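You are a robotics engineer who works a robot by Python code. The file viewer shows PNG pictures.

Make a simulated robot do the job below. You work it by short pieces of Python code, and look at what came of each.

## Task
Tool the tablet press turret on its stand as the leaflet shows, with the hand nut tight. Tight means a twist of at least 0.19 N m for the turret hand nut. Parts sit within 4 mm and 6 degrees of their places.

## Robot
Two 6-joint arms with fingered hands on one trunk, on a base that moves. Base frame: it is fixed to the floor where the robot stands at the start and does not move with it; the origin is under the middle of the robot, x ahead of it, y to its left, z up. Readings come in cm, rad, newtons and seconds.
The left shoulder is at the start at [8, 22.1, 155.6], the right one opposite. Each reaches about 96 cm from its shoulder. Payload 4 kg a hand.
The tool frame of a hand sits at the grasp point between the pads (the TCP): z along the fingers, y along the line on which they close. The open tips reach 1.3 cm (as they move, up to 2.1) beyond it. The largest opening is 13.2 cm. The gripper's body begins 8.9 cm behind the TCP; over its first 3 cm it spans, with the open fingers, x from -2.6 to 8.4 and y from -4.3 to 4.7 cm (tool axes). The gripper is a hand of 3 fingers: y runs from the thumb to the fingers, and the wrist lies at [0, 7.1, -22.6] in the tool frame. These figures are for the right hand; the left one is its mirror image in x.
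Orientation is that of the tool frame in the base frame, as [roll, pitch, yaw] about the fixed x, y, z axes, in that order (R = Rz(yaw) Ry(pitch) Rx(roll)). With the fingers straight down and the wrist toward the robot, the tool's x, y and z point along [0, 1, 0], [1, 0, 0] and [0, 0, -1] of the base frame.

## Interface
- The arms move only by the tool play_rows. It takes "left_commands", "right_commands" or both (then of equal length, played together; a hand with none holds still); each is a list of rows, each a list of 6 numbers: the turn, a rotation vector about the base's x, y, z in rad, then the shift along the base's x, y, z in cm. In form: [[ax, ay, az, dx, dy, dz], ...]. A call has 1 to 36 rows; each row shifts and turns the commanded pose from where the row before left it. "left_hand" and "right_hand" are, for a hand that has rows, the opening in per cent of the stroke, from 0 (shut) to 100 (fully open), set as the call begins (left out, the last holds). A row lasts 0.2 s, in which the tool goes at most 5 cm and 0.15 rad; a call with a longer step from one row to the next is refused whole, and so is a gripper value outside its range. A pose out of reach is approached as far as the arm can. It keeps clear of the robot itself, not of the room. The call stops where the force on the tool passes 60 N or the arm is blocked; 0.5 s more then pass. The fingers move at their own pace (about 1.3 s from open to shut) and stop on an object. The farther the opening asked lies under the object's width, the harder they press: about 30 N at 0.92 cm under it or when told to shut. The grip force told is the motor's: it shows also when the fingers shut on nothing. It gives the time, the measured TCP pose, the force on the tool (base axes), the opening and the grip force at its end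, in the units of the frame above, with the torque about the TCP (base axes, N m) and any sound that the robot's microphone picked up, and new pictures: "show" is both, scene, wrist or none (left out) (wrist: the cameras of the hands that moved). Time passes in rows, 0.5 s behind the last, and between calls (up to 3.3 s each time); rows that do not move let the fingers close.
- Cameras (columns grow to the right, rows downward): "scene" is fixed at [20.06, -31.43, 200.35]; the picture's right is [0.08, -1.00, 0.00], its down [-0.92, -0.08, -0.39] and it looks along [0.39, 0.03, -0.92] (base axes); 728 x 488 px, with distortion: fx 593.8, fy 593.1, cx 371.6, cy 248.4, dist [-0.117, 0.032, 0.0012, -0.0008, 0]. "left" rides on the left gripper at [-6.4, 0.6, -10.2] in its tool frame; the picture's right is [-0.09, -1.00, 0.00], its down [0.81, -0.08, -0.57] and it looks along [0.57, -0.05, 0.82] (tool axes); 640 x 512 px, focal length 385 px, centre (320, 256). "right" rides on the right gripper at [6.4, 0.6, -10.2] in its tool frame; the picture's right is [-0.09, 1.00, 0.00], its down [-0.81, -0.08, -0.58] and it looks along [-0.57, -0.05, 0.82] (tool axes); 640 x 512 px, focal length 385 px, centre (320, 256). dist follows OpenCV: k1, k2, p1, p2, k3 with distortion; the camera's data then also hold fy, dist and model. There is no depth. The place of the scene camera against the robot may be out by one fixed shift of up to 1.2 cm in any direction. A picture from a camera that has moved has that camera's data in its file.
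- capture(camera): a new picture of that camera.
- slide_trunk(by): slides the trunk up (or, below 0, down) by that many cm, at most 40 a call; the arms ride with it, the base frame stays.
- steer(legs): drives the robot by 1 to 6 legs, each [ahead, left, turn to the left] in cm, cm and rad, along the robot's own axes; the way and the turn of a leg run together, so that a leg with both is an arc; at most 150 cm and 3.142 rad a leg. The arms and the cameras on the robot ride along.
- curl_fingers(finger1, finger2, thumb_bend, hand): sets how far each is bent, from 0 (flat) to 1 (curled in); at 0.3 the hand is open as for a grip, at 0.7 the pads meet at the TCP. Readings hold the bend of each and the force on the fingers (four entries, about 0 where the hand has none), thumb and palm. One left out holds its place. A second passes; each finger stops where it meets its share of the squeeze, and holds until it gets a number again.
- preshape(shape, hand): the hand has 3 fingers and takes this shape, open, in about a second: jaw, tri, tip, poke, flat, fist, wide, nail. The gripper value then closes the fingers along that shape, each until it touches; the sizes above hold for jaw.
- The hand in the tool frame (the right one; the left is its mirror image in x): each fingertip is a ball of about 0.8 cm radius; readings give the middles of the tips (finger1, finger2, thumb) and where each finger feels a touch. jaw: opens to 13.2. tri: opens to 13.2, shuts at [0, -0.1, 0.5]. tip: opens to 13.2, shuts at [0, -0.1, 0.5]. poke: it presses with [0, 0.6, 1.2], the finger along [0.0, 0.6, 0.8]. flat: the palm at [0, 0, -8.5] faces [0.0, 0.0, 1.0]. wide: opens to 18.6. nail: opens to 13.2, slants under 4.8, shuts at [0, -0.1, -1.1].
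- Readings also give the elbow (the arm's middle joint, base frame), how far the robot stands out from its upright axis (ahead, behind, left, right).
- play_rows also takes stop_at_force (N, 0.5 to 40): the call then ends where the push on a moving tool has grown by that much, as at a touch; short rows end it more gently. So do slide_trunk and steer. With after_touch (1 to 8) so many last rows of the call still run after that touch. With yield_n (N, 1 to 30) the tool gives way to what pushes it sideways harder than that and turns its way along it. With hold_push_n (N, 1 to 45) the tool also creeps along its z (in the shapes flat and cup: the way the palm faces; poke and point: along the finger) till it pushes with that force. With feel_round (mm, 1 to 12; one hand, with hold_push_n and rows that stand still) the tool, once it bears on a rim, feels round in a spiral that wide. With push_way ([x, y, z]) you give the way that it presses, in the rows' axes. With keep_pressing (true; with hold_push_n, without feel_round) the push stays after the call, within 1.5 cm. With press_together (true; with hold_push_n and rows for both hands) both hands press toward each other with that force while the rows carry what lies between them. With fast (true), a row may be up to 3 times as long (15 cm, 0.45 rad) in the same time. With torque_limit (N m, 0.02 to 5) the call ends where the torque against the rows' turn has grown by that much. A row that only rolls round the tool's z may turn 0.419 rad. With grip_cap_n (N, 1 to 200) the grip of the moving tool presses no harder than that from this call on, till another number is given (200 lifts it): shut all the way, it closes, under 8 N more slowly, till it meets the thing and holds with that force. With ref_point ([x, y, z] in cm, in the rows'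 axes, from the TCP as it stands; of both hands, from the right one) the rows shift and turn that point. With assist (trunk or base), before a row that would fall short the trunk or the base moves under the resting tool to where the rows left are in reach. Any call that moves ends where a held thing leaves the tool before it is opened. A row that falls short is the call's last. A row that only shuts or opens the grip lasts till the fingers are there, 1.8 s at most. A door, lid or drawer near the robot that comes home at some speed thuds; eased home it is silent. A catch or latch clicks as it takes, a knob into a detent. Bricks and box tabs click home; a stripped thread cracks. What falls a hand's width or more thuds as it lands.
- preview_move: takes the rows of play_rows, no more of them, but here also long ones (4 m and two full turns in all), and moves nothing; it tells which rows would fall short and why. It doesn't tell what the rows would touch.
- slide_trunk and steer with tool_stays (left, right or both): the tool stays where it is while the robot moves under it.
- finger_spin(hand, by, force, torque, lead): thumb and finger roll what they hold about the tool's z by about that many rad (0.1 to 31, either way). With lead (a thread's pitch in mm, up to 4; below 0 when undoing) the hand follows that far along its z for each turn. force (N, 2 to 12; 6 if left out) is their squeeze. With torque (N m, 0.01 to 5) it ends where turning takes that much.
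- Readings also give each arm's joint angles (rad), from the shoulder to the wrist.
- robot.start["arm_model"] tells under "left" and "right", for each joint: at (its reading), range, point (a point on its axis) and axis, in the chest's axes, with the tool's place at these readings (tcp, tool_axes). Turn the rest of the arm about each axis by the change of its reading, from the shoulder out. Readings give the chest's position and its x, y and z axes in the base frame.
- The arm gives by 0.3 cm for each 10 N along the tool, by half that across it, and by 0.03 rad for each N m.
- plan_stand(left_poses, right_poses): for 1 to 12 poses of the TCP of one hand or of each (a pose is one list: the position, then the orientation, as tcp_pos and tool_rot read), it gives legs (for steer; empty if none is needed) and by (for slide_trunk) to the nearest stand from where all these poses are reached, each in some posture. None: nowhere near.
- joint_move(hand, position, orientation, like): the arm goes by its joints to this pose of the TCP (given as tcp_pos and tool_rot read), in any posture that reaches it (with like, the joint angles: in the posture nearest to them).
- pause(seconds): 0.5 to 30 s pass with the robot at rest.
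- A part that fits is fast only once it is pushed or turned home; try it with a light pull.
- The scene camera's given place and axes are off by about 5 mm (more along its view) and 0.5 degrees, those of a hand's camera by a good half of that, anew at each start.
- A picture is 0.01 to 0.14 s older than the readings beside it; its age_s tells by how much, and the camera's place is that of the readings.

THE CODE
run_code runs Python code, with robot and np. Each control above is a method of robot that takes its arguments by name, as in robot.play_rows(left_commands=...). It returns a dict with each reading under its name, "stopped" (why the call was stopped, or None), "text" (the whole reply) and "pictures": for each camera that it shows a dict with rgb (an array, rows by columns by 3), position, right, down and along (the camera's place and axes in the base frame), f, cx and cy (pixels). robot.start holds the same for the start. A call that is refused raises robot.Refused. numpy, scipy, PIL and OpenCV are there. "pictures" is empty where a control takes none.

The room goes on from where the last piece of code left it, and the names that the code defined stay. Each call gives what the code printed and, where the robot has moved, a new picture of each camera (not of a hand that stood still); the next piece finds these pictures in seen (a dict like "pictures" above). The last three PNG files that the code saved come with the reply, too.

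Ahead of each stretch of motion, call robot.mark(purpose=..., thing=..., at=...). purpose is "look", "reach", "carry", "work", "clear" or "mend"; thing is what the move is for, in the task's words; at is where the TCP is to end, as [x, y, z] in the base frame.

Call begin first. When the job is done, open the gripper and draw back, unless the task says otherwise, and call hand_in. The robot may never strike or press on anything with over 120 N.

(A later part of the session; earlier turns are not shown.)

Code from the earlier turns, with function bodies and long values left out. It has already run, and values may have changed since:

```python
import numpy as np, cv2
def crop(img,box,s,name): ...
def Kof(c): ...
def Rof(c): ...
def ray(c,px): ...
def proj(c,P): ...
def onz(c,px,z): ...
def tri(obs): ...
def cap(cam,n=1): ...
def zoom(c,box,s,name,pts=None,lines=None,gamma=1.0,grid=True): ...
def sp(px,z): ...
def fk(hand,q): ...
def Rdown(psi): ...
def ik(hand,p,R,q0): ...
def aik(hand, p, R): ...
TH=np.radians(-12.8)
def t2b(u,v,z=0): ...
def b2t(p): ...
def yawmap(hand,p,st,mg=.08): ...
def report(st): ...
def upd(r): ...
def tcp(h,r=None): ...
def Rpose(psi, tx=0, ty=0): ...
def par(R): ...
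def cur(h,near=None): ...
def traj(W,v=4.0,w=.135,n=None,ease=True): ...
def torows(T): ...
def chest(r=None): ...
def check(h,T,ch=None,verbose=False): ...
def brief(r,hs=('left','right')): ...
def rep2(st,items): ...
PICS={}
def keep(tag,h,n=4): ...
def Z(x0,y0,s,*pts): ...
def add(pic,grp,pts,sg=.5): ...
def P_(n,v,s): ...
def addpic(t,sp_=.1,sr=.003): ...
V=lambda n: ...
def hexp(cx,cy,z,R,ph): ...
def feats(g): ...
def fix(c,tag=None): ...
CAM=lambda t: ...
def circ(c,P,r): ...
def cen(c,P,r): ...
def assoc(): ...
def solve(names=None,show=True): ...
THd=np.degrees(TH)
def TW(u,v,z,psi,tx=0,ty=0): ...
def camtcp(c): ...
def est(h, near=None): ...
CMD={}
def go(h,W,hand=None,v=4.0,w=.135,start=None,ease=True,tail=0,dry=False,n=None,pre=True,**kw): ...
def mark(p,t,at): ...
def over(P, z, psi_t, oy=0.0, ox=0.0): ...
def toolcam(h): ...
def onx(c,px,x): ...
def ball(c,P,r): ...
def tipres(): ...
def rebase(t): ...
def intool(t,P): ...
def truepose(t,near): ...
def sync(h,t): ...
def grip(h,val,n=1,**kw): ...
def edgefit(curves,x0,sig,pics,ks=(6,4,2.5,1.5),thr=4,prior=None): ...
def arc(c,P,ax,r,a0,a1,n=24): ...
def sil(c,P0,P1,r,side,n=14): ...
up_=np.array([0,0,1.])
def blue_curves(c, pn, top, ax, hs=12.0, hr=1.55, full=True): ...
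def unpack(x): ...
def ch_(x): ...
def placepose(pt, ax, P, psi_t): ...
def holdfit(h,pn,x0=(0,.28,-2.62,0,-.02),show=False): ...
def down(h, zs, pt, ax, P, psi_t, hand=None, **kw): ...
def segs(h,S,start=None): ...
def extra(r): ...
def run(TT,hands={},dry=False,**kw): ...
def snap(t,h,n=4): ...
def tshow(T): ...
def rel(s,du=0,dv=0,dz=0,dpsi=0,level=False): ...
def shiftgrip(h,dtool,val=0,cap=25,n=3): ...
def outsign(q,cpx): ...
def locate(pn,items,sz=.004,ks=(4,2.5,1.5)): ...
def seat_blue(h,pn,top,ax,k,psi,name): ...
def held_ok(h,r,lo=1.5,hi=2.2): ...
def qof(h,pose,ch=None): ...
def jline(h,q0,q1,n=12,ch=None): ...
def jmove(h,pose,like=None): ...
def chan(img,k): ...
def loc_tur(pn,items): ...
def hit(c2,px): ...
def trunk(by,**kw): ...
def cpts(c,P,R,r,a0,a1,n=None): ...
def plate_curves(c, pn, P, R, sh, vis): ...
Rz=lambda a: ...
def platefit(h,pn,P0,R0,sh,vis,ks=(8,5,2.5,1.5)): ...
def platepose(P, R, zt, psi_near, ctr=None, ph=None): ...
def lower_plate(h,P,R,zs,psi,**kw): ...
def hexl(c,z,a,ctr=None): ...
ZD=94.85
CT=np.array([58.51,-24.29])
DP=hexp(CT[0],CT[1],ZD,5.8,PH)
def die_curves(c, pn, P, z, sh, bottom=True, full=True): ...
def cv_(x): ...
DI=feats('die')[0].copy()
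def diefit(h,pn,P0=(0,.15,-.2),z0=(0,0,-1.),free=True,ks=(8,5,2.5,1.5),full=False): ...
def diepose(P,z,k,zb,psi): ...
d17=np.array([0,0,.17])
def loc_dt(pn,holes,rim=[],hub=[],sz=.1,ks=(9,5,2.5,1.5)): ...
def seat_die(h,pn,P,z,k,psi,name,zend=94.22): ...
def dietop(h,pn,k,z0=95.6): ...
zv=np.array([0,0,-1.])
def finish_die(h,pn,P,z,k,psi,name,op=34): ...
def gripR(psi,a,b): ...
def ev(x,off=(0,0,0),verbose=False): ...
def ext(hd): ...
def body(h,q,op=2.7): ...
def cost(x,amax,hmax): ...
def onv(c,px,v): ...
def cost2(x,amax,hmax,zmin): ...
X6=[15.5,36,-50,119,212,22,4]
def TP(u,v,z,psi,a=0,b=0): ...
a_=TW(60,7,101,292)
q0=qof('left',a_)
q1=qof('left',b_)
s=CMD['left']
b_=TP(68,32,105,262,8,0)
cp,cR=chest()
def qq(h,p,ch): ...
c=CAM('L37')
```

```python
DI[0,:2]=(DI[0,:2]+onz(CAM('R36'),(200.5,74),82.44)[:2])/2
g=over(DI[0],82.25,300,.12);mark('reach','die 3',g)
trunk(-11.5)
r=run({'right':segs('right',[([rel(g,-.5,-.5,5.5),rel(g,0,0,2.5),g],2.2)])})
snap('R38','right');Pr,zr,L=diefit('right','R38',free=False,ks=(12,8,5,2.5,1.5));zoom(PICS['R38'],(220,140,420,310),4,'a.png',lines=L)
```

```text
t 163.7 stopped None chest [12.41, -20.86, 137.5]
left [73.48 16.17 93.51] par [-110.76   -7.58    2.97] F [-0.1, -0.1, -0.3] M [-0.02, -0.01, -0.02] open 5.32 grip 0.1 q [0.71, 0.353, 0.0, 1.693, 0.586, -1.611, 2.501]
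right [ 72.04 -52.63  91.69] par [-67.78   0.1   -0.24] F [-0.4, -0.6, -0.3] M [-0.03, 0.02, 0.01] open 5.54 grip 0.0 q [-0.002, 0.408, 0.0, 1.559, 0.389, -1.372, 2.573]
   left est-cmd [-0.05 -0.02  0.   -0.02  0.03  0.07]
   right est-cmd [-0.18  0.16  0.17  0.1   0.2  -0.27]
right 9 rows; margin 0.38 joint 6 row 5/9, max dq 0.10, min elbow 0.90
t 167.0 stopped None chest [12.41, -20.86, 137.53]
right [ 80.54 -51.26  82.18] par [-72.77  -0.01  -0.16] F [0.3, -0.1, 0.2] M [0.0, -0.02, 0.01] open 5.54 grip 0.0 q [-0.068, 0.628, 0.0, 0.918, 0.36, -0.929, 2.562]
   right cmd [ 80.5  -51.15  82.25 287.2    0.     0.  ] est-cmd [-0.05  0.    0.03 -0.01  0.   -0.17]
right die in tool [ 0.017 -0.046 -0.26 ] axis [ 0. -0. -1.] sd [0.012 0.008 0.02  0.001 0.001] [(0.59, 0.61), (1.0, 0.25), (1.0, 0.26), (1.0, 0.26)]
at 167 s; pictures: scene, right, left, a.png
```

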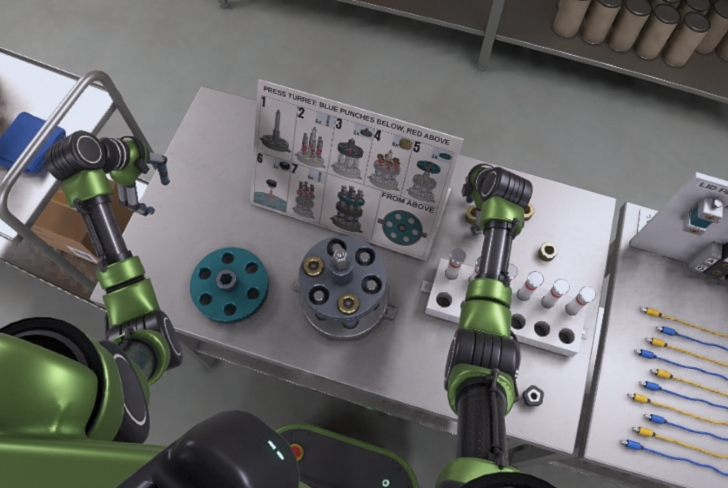

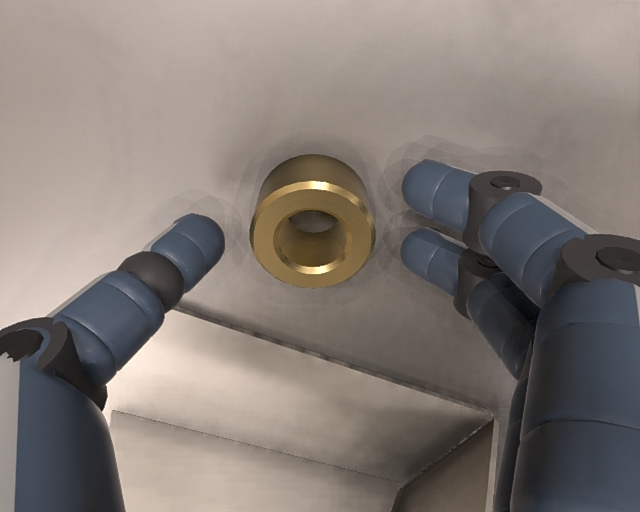

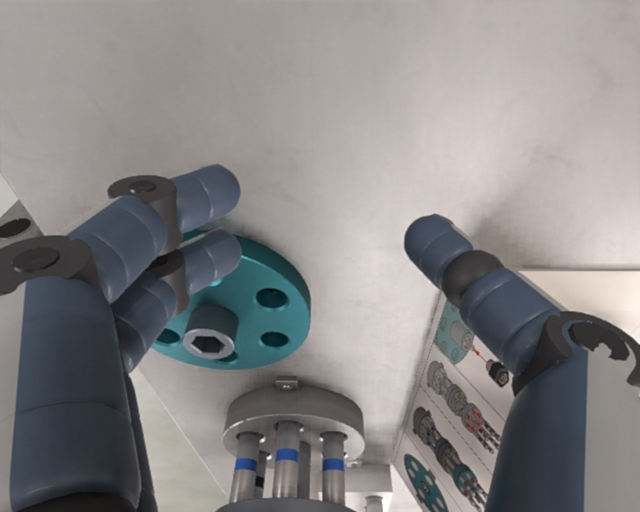

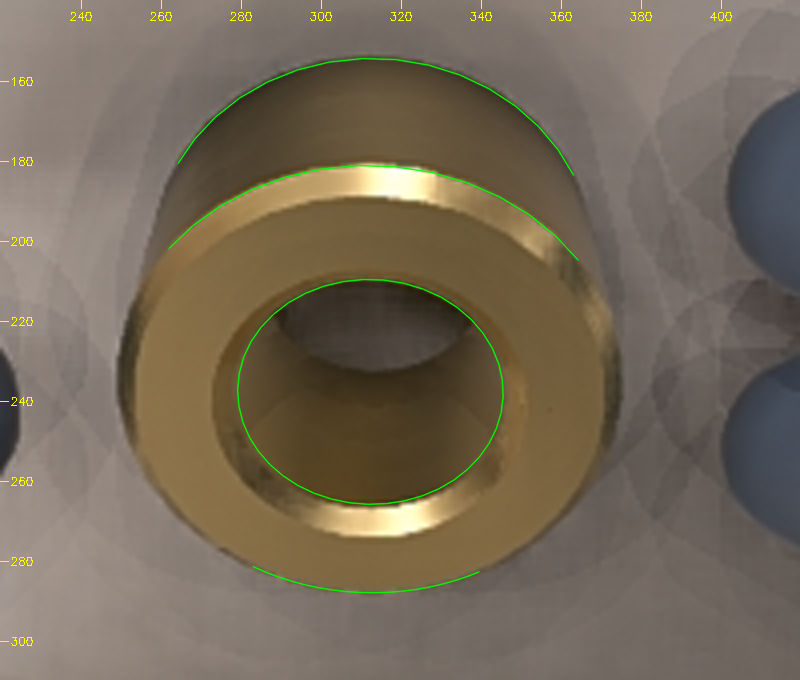

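```python
def grip_die(h,P,pn):
    r=shiftgrip(h,[P[0],P[1]-.08,P[2]+.2],0,10,3);snap(pn,h);P,z,L=diefit(h,pn,(0,.08,-.2),free=False)
    return held_ok(h,r,2.7,3.5) or (2.7<r[h+'_opening']<3.5 and min(np.array(r[h+'_finger forces'])[[0,1,4]])>1.5),P
ok,Pr=grip_die('right',Pr,'R39')
if ok:
    s=CMD['right'];g=diepose(Pr,zv,5,95.8,375);mark('carry','die 3',g)
    T=segs('right',[([rel(s,0,0,3),TW(86,-33.3,93.5,305),TW(79,-30,99.3,320),TW(73,-20,99,347),TW(70.5,-11.5,98.4,367),g],3.8)])
    r=run({'right':T});snap('R40','right');c=CAM('R40')
    zoom(PICS['R40'],(80,40,560,440),3,'a.png',lines=[circ(c,P-[0,0,.17],1.93) for P in DP]+[circ(c,np.r_[CT,ZD-.1],8.3),circ(c,np.r_[CT,ZD+5.6],2.09)],gamma=.8)
```

```text
t 168.3 stopped None chest [12.4, -20.87, 137.53]
right [ 80.59 -51.15  82.37] par [-72.77   0.1   -0.12] F [0.2, -0.2, -0.3] M [0.01, 0.0, 0.0] open 3.03 grip 9.8 q [-0.07, 0.634, 0.0, 0.915, 0.36, -0.929, 2.564]
  tips [[1.24, 2.39, 0.51], [-1.18, 2.31, 0.53], [-0.03, -2.41, 0.39]] ff [2.1, 2.5, 0.0, 0.0, 4.6, 0.0]
right die in tool [ 0.018  0.058 -0.159] axis [ 0. -0. -1.] sd [0.012 0.007 0.02  0.001 0.001] [(0.61, 0.46), (1.0, 0.26), (0.86, 0.26), (1.0, 0.26)]
right 15 rows; margin 0.16 joint 5 row 15/15, max dq 0.16, min elbow 0.89
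t 171.9 stopped None chest [12.39, -20.74, 137.64]
right [ 64.02 -22.59  97.84] par [2.18 0.03 0.06] F [0.0, -0.5, -0.9] M [-0.05, -0.02, 0.06] open 3.08 grip 10.2 q [-0.511, 0.463, 0.0, 1.663, 0.702, -1.841, 2.117]
   right cmd [ 64.03 -22.52  97.94 362.2    0.     0.  ] est-cmd [-0.04  0.05 -0.13 -0.01  0.01  0.05]
at 172 s; pictures: scene, right, a.png
```

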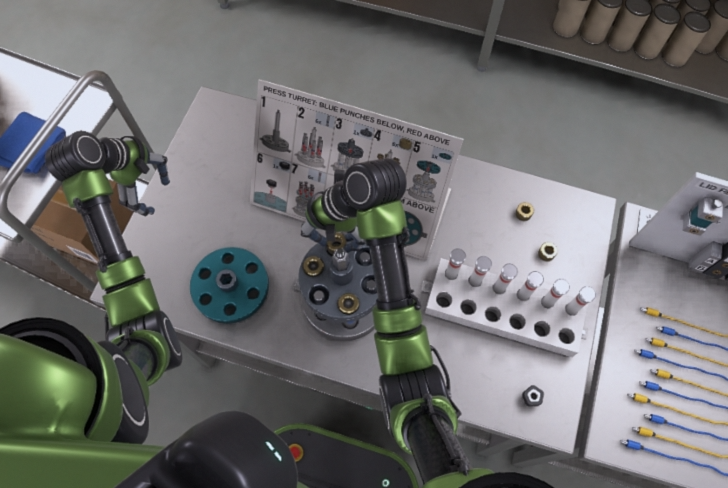

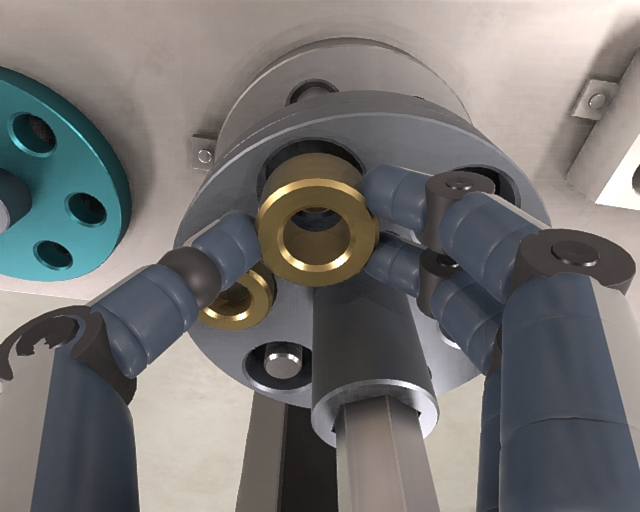

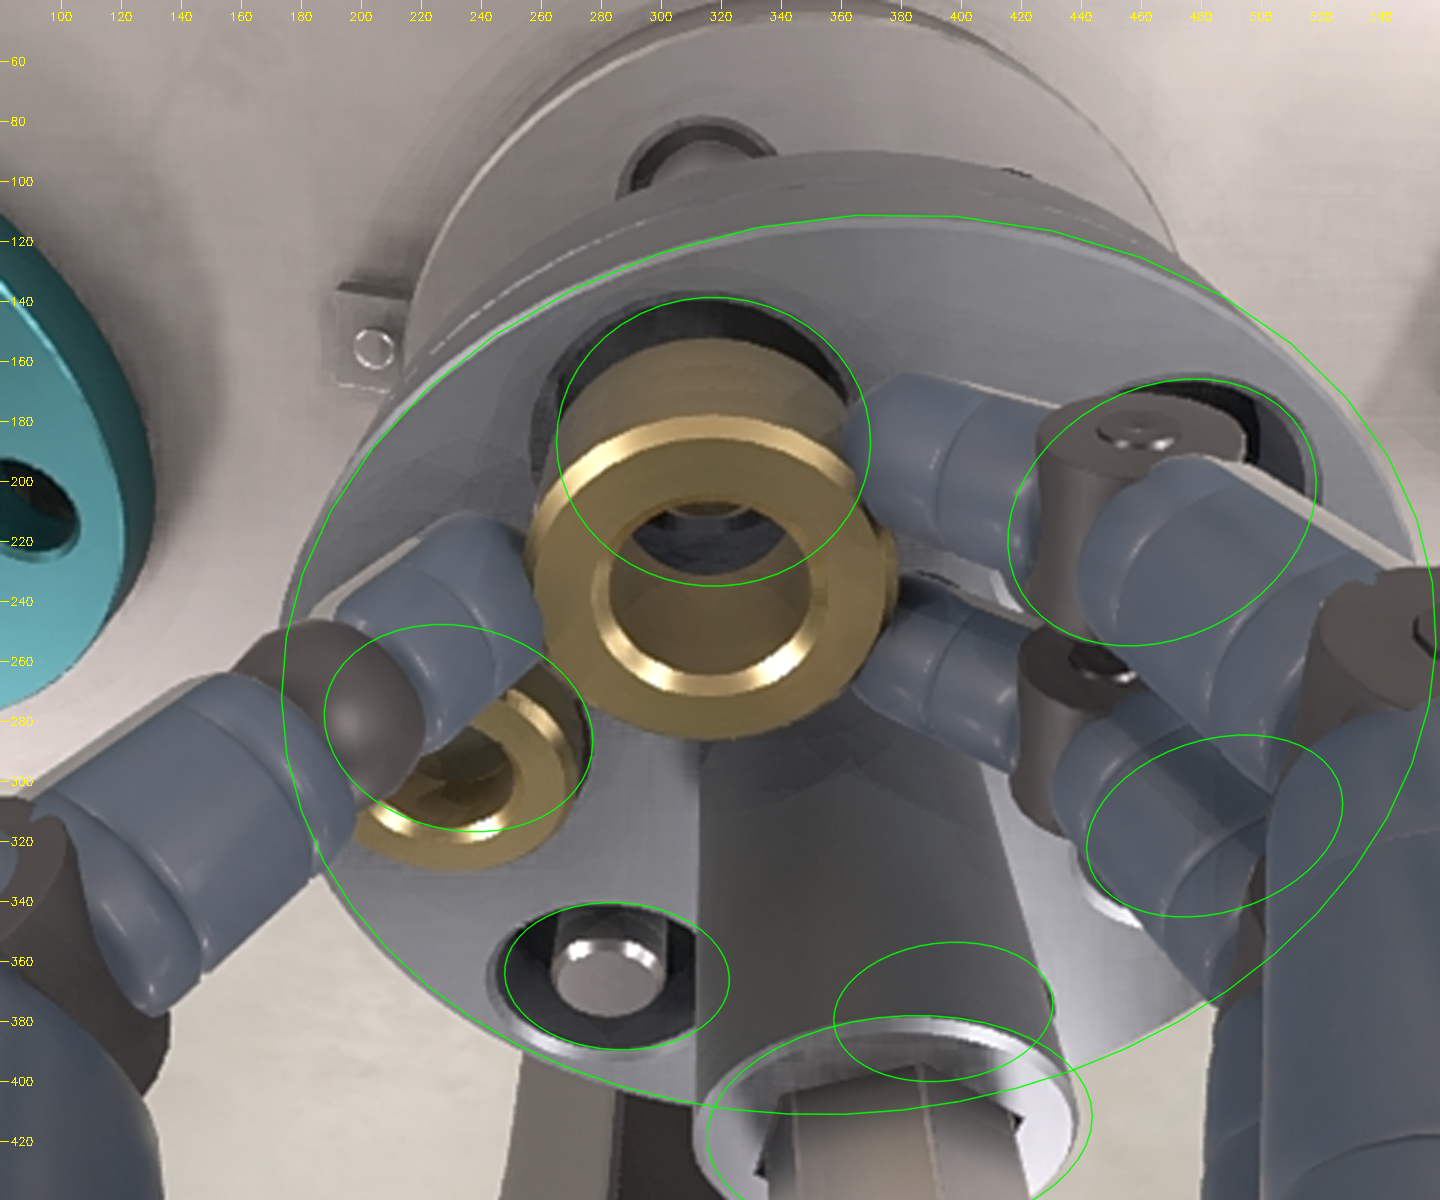

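```python
def handmask(h,die=True):
    m=np.zeros((512,640),np.uint8)
    for P in ([(0,512),(0,310),(90,297),(160,250),(195,230),(228,203),(264,206),(264,264),(203,322),(143,387),(152,512)],[(358,175),(385,156),(430,166),(500,168),(500,192),(560,223),(640,232),(640,512),(473,512),(476,372),(413,312),(358,277)]):
        cv2.fillPoly(m,[np.array(P,np.int32)],1)
    if die: cv2.ellipse(m,(318,233),(68,60),0,0,360,1,-1);cv2.ellipse(m,(318,200),(58,50),0,0,360,1,-1)
    if h=='left': m=np.roll(m[:,::-1],(3,-3),(0,1))
    return cv2.dilate(m,np.ones((5,5),np.uint8))
def runs(ok,n=5):
    out=[];i=0
    while i<len(ok):
        if ok[i]:
            j=i
            while j<len(ok) and ok[j]: j+=1
            if j-i>=n: out.append((i,j-1))
            i=j
        else: i+=1
    return out
def visarcs(c,P,r,m,a0=-180,a1=180,st=4):
    A=np.arange(a0,a1+.1,st);q=arc(c,np.array(P),up_,r,a0,A[-1],len(A))
    ok=[(6<x<633 and 6<y<505 and not m[int(y),int(x)]) for x,y in q]
    return [(A[i],A[j]) for i,j in runs(ok)]
def cylmask(m,c,P,r,z0,z1,grow=5):
    q=np.r_[circ(c,np.r_[P[:2],z0],r),circ(c,np.r_[P[:2],z1],r)];t=np.zeros_like(m)
    cv2.fillConvexPoly(t,cv2.convexHull(np.clip(q,-3000,3000).astype(np.int32)),1);return m|cv2.dilate(t,np.ones((2*grow+1,)*2,np.uint8))
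def auto_dt(pn,filled,m=None,ks=(7,4,2.5,1.5)):
    addpic(pn);c=CAM(pn);m0=handmask(PICS[pn]['cam']) if m is None else m
    m1=cylmask(m0,c,CT,2.1,ZD,100.6);m1=cylmask(m1,c,CT,1.3,100,104)
    for k in filled: m1=cylmask(m1,c,DP[k],1.9,ZD,95.6)
    it=[]
    for k in range(6):
        if k not in filled: it+=[(DP[k]-d17,1.93,a,b,'l',1) for a,b in visarcs(c,DP[k]-d17,1.93,m1)]
    for a,b in visarcs(c,np.r_[CT,ZD-.1],8.3,m1,st=2):
        for a_ in np.arange(a,b-8,30): it.append((np.r_[CT,ZD-.1],8.3,a_,min(b,a_+30),'y'))
    it+=[(np.r_[CT,ZD+5.6],2.09,a,b,'y') for a,b in visarcs(c,np.r_[CT,ZD+5.6],2.09,m0,-70,70)]
    return locate(pn,it,sz=.1,ks=ks)
FILLED=[2,0]
L=auto_dt('R40',FILLED);Pr2,z2,L2_=diefit('right','R40',Pr)
zoom(PICS['R40'],(150,80,570,440),3,'a.png',lines=L+L2_,gamma=.8);print(truepose('R40',362)-CMD['right'])
```

```text
locate [ 0.019 -0.145  0.008] [(1.0, 0.37), (1.0, 0.25), (1.0, 0.26), (1.0, 0.23), (0.75, 0.24), (1.0, 0.24), (1.0, 0.01), (1.0, 0.14), (1.0, 0.02), (1.0, 0.0), (1.0, 0.25), (0.94, 0.25)]
right die in tool [ 0.081  0.083 -0.261] axis [ 0.009  0.014 -1.   ] sd [0.01  0.006 0.018 0.004 0.006] [(0.98, 0.27), (1.0, 0.26), (0.93, 0.23), (1.0, 0.03)]
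[-0.024 -0.094 -0.118 -0.011  0.006  0.052]
at 172 s; pictures: a.png
```

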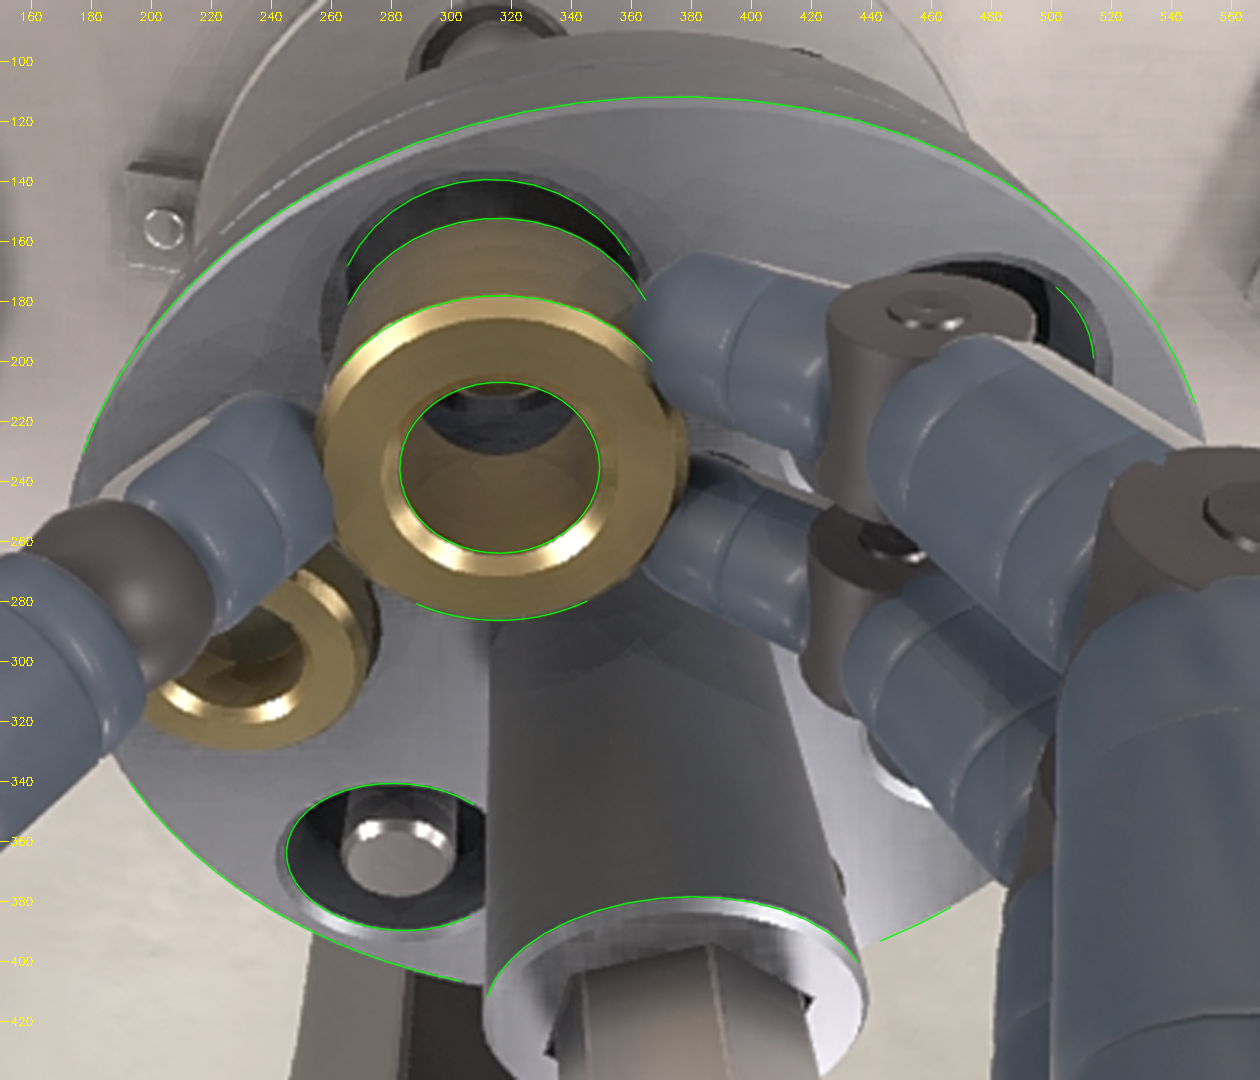

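```python
seat_die.__defaults__=(94.32,)
ok=finish_die('right','R40',(Pr+2*Pr2)/3,zv,5,375,'die 3')
if ok:
    FILLED.append(5);s=CMD['right'];g=over(DI[1],82.25,289,.1);mark('reach','die 4',g)
    T=segs('right',[([rel(s,.3,0,2),TW(73,-18,99.5,349),TW(81,-33,99,315),TW(91,-41,90.5,295),rel(g,0,0,4)],4.2),([g],1.7)])
    r=run({'right':T},{'right':42});snap('R41','right');Pr,zr,L=diefit('right','R41',free=False,ks=(12,8,5,2.5,1.5));zoom(PICS['R41'],(220,140,420,310),4,'b.png',lines=L)
```

```text
sync [-0.02 -0.09 -0.12 -0.01  0.01  0.05]
die bottom now [ 64.067 -22.687  95.751] pocket [ 64.051 -22.577  94.85 ]
margin 0.17 joint 5 row 1/7, max dq 0.01, min elbow 1.64
t 173.7 stopped None chest [12.4, -20.73, 137.64]
right [ 64.14 -22.56  96.58] par [2.18 0.03 0.06] F [-0.5, 0.1, -1.3] M [-0.02, 0.0, 0.02] open 3.08 grip 10.2 q [-0.511, 0.447, 0.0, 1.646, 0.696, -1.813, 2.096]
  est-cmd [ 0.03 -0.02  0.24 -0.05  0.06  0.11] point at [ 64.078 -22.592  94.56 ]
right die in tool [ 0.16   0.093 -0.401] axis [-0.021  0.023 -1.   ] sd [0.012 0.005 0.021 0.004 0.008] [(1.0, 0.23), (1.0, 0.25), (0.93, 0.2), (0.88, 0.41)]
bottom 94.56018315942065 moved in hand [ 0.1    0.018 -0.174]
at 174 s; pictures: scene, right, a.png
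```

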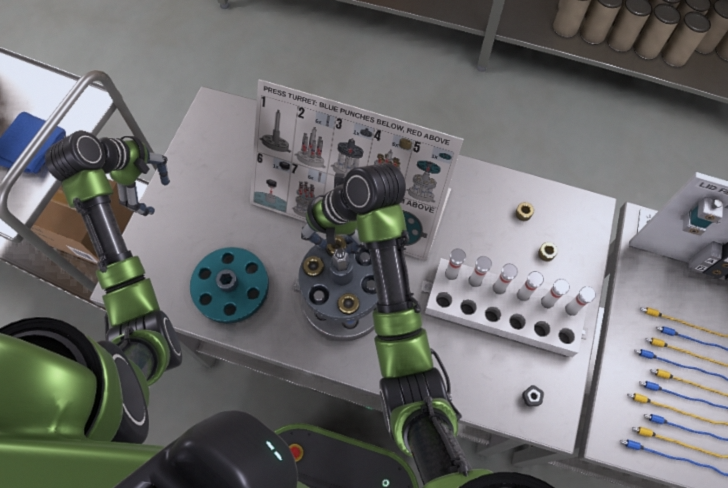

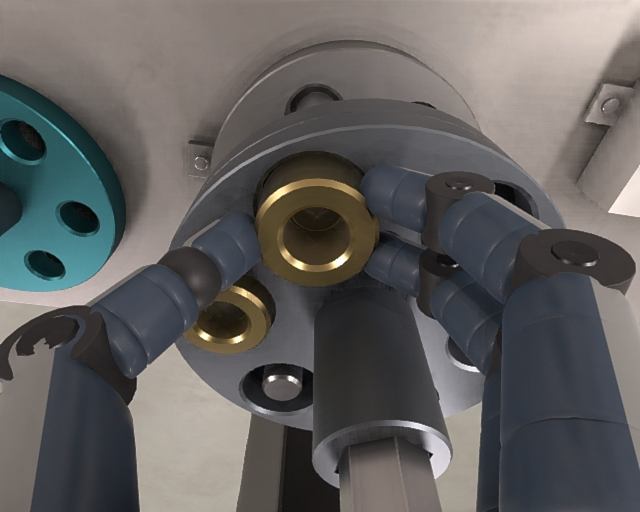

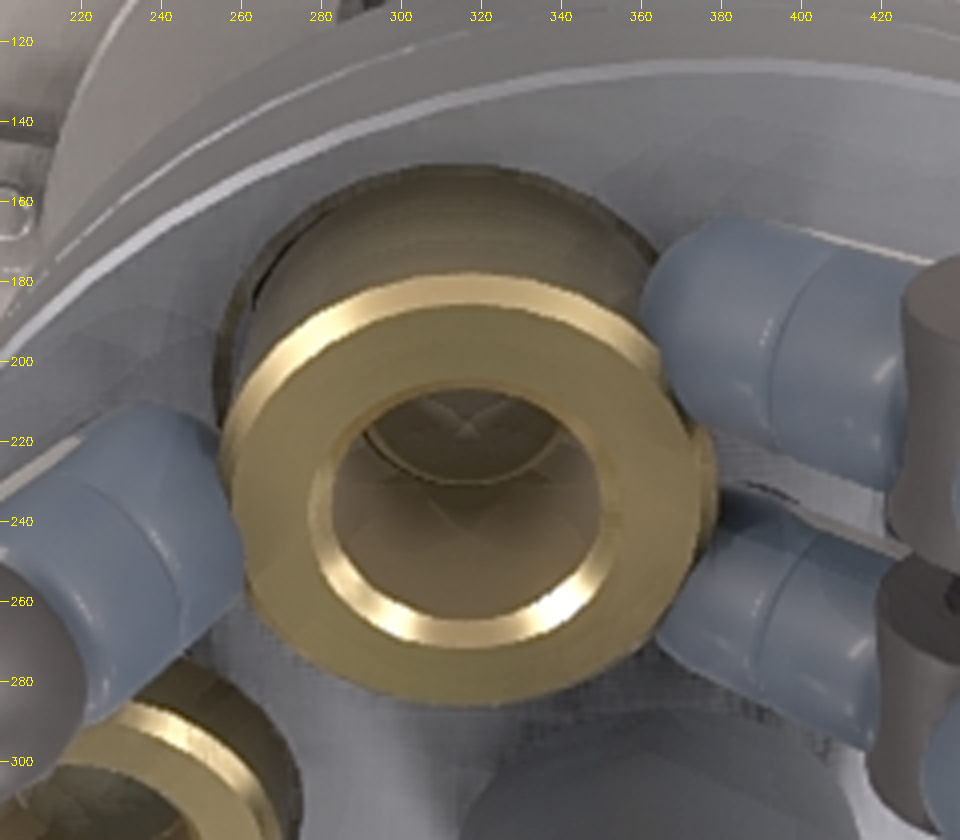

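```python
def release_die(h,pn,k,name,op=34):
    mark('clear',name,CMD[h]);grip(h,op);snap(pn,h)
    x,L=dietop(h,pn,k);zoom(PICS[pn],(200,110,440,320),4,'a.png',gamma=.7,lines=L);return x[2]<95.8
def finish_die(h,pn,P,z,k,psi,name,op=34):
    r=seat_die(h,pn,P,z,k,psi,name)
    e=est(h);zb=(e[:3]+Rpose(*e[3:])@(P-z*2.3))[2];F=np.array(r[h+'_wrist_force']);print('bottom',zb)
    if zb<94.62 and not r['stopped'] and np.linalg.norm(F)<4: return release_die(h,pn+'c',k,name,op)
    snap(pn+'b',h);zoom(PICS[pn+'b'],(200,110,440,320),4,'a.png',gamma=.7);return False
seat_die.__defaults__=(94.27,)
ok=release_die('right','R40c',5,'die 3')
if ok:
    FILLED.append(5);s=CMD['right'];g=over(DI[1],82.25,289,.1);mark('reach','die 4',g)
    T=segs('right',[([rel(s,.3,0,2),TW(73,-18,99.5,349),TW(81,-33,99,315),TW(91,-41,90.5,295),rel(g,0,0,4)],4.2),([g],1.7)])
    r=run({'right':T},{'right':42});snap('R41','right');Pr,zr,L=diefit('right','R41',free=False,ks=(12,8,5,2.5,1.5));zoom(PICS['R41'],(220,140,420,310),4,'b.png',lines=L)
```

```text
t 174.9 stopped None chest [12.39, -20.73, 137.64]
right [ 64.19 -22.51  96.58] par [2.18 0.03 0.06] F [-0.3, -1.2, -0.4] M [0.01, 0.0, -0.01] open 4.37 grip 0.0 q [-0.511, 0.449, 0.0, 1.642, 0.696, -1.813, 2.096]
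  tips [[1.2, 3.07, 0.59], [-1.14, 3.07, 0.47], [-0.04, -3.16, 0.34]] ff [0.1, 0.1, 0.0, 0.0, 0.0, 0.0]
die top [-0.031  0.02  95.679] [0.01  0.007 0.017] [(0.98, 0.74), (1.0, 0.01), (1.0, 1.01), (1.0, 0.73)]
right 19 rows; margin 0.16 joint 5 row 1/19, max dq 0.20, min elbow 0.48
t 179.3 stopped None chest [12.44, -21.03, 137.85]
right [ 82.37 -62.7   82.33] par [-83.71  -0.01   0.09] F [0.4, 0.5, 0.6] M [-0.01, -0.01, 0.02] open 5.52 grip 0.1 q [0.087, 0.833, 0.0, 0.55, 0.389, -0.764, 2.527]
   right cmd [ 82.36 -62.63  82.25 276.2    0.     0.  ] est-cmd [0.01 0.01 0.12 0.01 0.11 0.04]
right die in tool [ 0.068 -0.011 -0.191] axis [ 0.  0. -1.] sd [0.011 0.006 0.02  0.001 0.001] [(1.0, 0.48), (1.0, 0.44), (0.93, 0.03), (1.0, 0.28)]
at 179 s; pictures: scene, right, a.png, b.png
```

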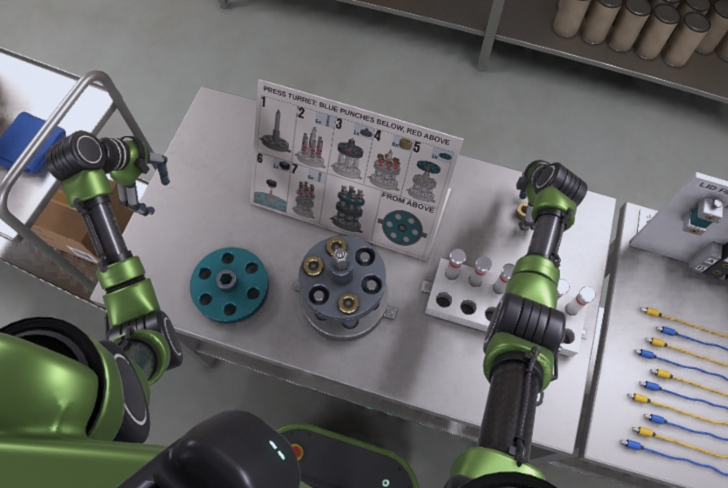

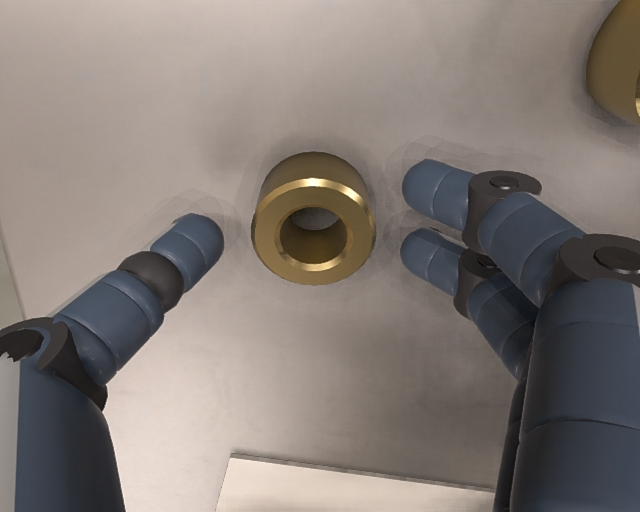

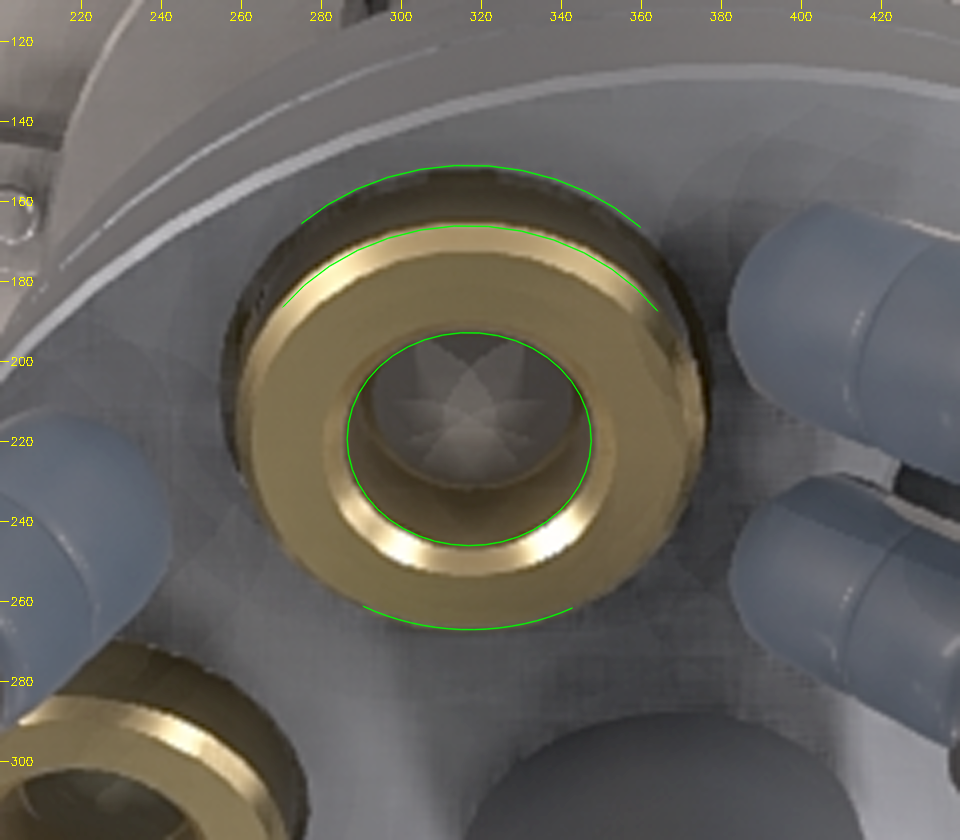

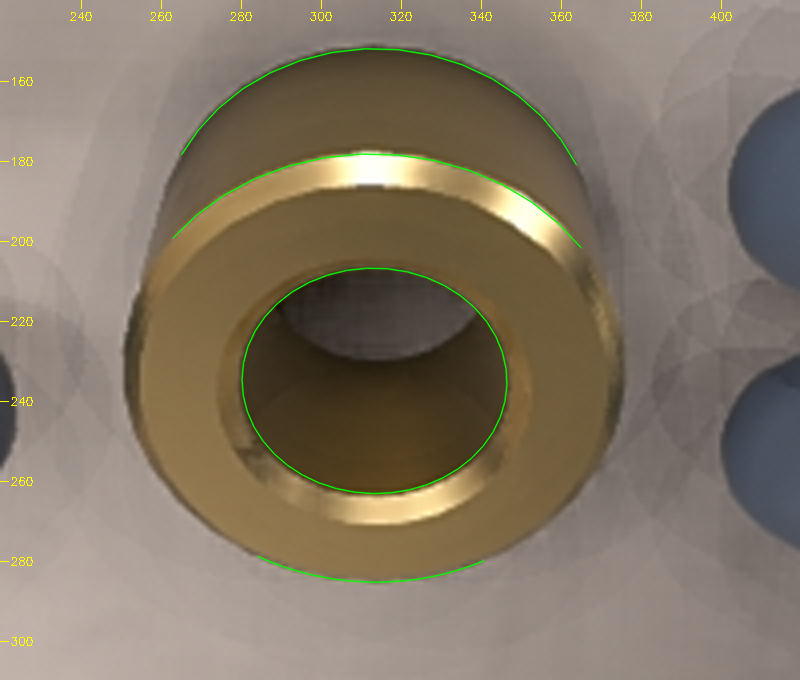

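```python
ok,Pr=grip_die('right',Pr,'R42')
if ok:
    s=CMD['right'];g=diepose(Pr,zv,4,95.8,327);mark('carry','die 4',g)
    T=segs('right',[([rel(s,-.1,0,3),TW(89.5,-40.5,92.5,296),TW(80,-32,99.3,311),TW(72,-19.5,98.8,323),g],4.0)])
    r=run({'right':T});snap('R43','right')
    L=auto_dt('R43',FILLED);Pr2,z2,L2_=diefit('right','R43',Pr)
    zoom(PICS['R43'],(110,80,570,440),3,'a.png',lines=L+L2_,gamma=.8);print(truepose('R43',314)-CMD['right'])
```

```text
t 181.4 stopped None chest [12.46, -21.05, 137.85]
right [ 82.39 -62.72  82.29] par [-83.71  -0.01   0.09] F [-0.8, -1.0, -0.6] M [0.0, 0.03, -0.02] open 3.0 grip 7.0 q [0.087, 0.834, 0.0, 0.546, 0.389, -0.763, 2.527]
  tips [[1.16, 2.22, 0.49], [-1.22, 2.36, 0.51], [-0.04, -2.37, 0.39]] ff [3.9, 3.0, 0.1, 0.0, 7.1, 0.1]
right die in tool [-0.02   0.038 -0.244] axis [ 0.  0. -1.] sd [0.011 0.006 0.02  0.001 0.001] [(1.0, 0.48), (1.0, 0.4), (1.0, 0.25), (0.94, 0.27)]
right 14 rows; margin 0.27 joint 6 row 14/14, max dq 0.25, min elbow 0.47
t 185.5 stopped None chest [12.39, -20.78, 137.73]
right [ 62.8  -28.28  98.11] par [-45.95   0.1   -0.03] F [-0.1, 0.0, -1.7] M [-0.02, -0.03, 0.01] open 3.0 grip 10.0 q [-0.473, 0.291, 0.0, 1.932, 0.325, -1.588, 2.737]
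   right cmd [ 62.81 -28.22  97.86 314.2    0.     0.  ] est-cmd [-0.01 -0.1   0.19 -0.15  0.11 -0.07]
locate [ 0.01  -0.053 -0.144] [(0.92, 0.07), (1.0, 0.09), (0.88, 0.17), (1.0, 0.21), (0.75, 0.3), (1.0, 0.01), (1.0, 0.18)]
right die in tool [ 0.03   0.019 -0.319] axis [ 0.004  0.009 -1.   ] sd [0.01  0.005 0.018 0.004 0.007] [(0.98, 0.25), (1.0, 0.28), (0.93, 0.02), (0.94, 0.03)]
[-0.004 -0.157  0.049 -0.154  0.106 -0.067]
at 186 s; pictures: scene, right, a.png
```

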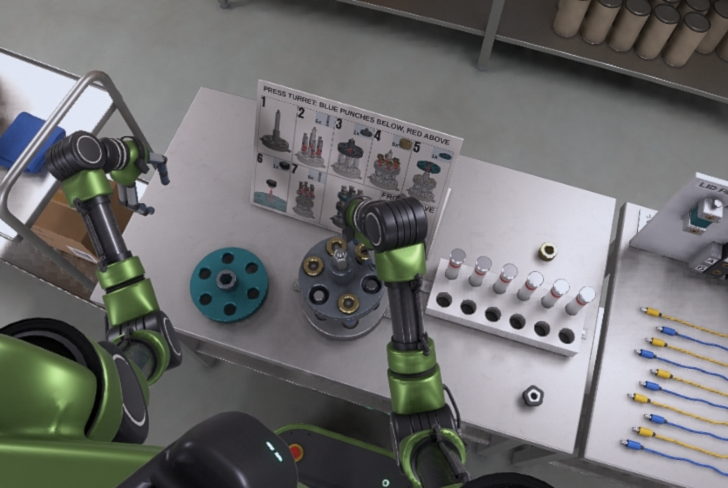

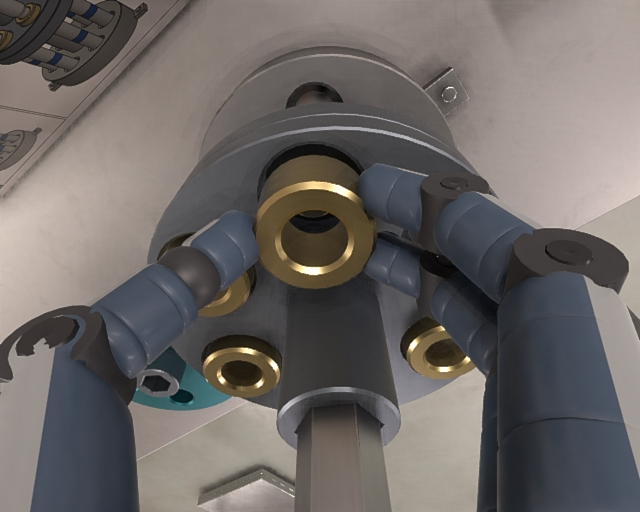

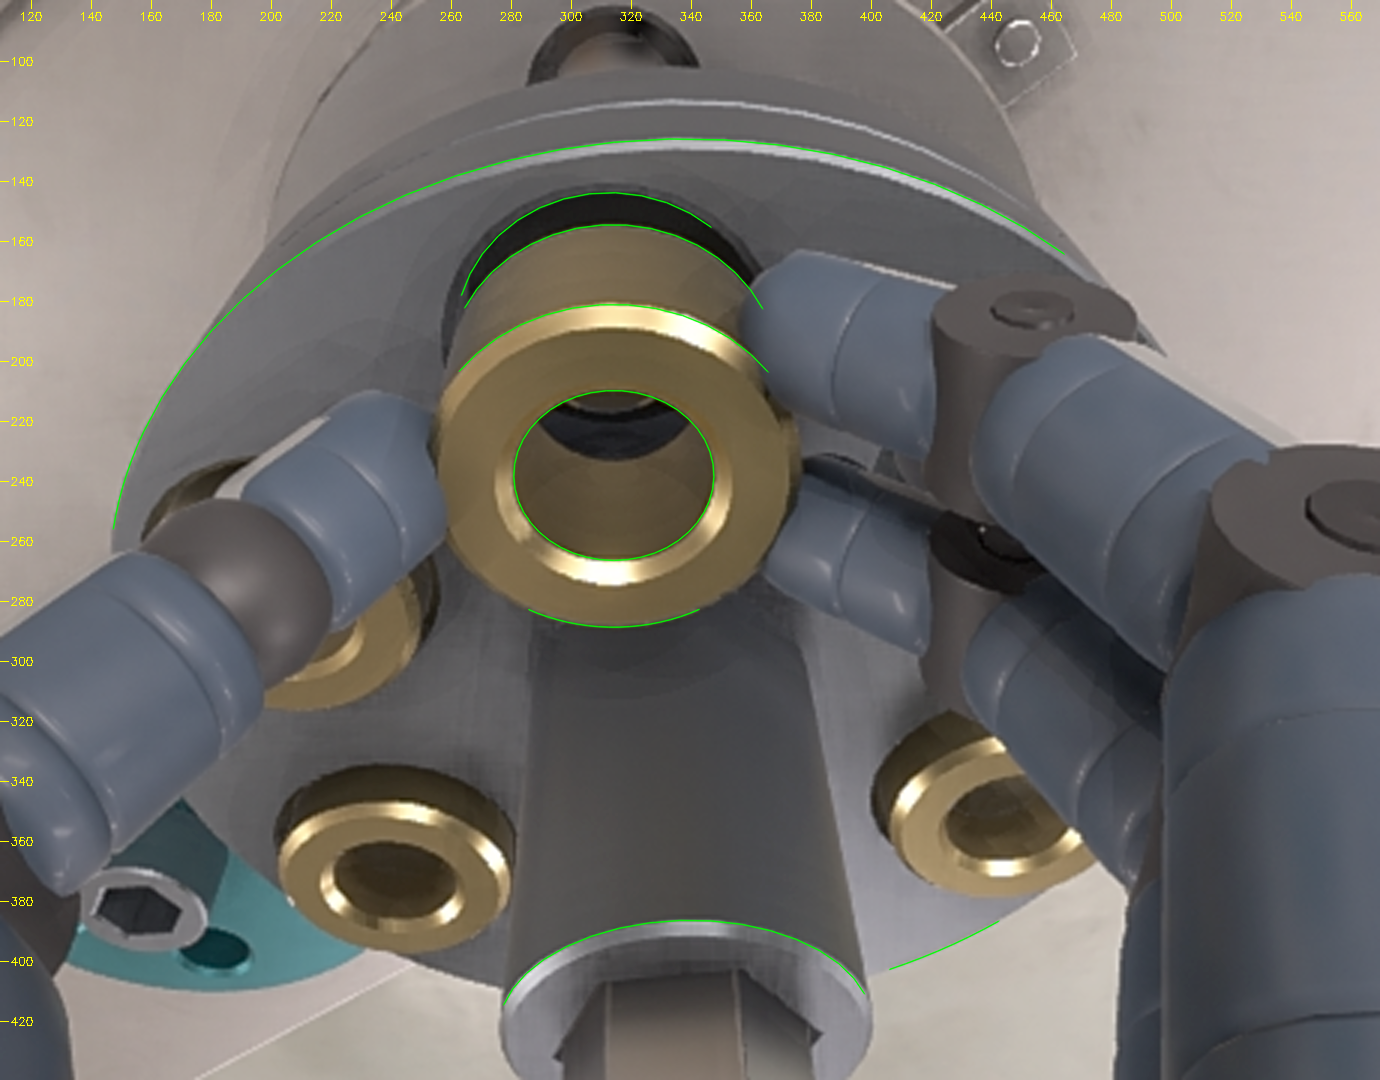

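```python
seat_die.__defaults__=(94.35,)
ok=finish_die('right','R43',(Pr+2*Pr2)/3,zv,4,327,'die 4')
if ok:
    FILLED.append(4);s=CMD['right'];g=over(DI[2],82.25,292,.1);mark('reach','die 5',g)
    T=segs('right',[([rel(s,.3,-.2,2),TW(73,-22,99.5,322),TW(81,-38,98.5,305),TW(85.5,-48,90.5,294),rel(g,0,0,4)],4.2),([g],1.7)])
    r=run({'right':T},{'right':42});snap('R44','right');Pr,zr,L=diefit('right','R44',free=False,ks=(12,8,5,2.5,1.5));zoom(PICS['R44'],(220,140,420,310),4,'b.png',lines=L)
```

```text
sync [-0.   -0.16  0.05 -0.15  0.11 -0.07]
die bottom now [ 62.794 -28.401  95.899] pocket [ 62.764 -28.233  94.85 ]
margin 0.28 joint 6 row 1/7, max dq 0.01, min elbow 1.90
t 187.2 stopped None chest [12.39, -20.78, 137.72]
right [ 62.9  -28.05  96.54] par [-45.38  -0.02   0.11] F [0.3, -1.5, -1.8] M [0.01, 0.02, 0.0] open 3.03 grip 9.8 q [-0.478, 0.274, 0.0, 1.908, 0.326, -1.553, 2.719]
  est-cmd [ 0.05  0.12  0.08  0.44 -0.02  0.08] point at [ 62.809 -28.111  94.432]
bottom 94.4317872875634
t 188.4 stopped None chest [12.36, -20.77, 137.73]
right [ 62.94 -28.05  96.55] par [-45.38   0.06   0.02] F [0.2, -0.1, -0.3] M [-0.01, 0.02, -0.01] open 4.43 grip 0.1 q [-0.476, 0.276, 0.0, 1.908, 0.326, -1.552, 2.719]
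  tips [[1.24, 2.99, 0.57], [-1.25, 3.04, 0.49], [-0.04, -3.14, 0.38]] ff [0.1, 0.0, 0.1, 0.0, 0.1, 0.0]
die top [ 0.042  0.1   95.666] [0.007 0.007 0.015] [(1.0, 0.51), (1.0, 0.03), (1.0, 0.54), (1.0, 0.48)]
right 17 rows; margin 0.28 joint 6 row 1/17, max dq 0.12, min elbow 1.06
t 192.5 stopped None chest [12.32, -21.02, 137.56]
right [ 72.96 -67.64  82.29] par [-80.9   -0.12   0.36] F [0.5, -0.5, 0.3] M [-0.01, -0.03, 0.02] open 5.6 grip 0.1 q [0.225, 0.525, 0.0, 1.096, 0.431, -1.063, 2.429]
   right cmd [ 72.91 -67.62  82.25 279.2    0.     0.  ] est-cmd [-0.06  0.13  0.05 -0.05 -0.03  0.36]
right die in tool [ 0.175 -0.029 -0.223] axis [ 0.  0. -1.] sd [0.011 0.006 0.02  0.001 0.001] [(0.91, 0.51), (1.0, 0.28), (0.93, 0.22), (1.0, 0.31)]
at 192 s; pictures: scene, right, a.png, b.png
```

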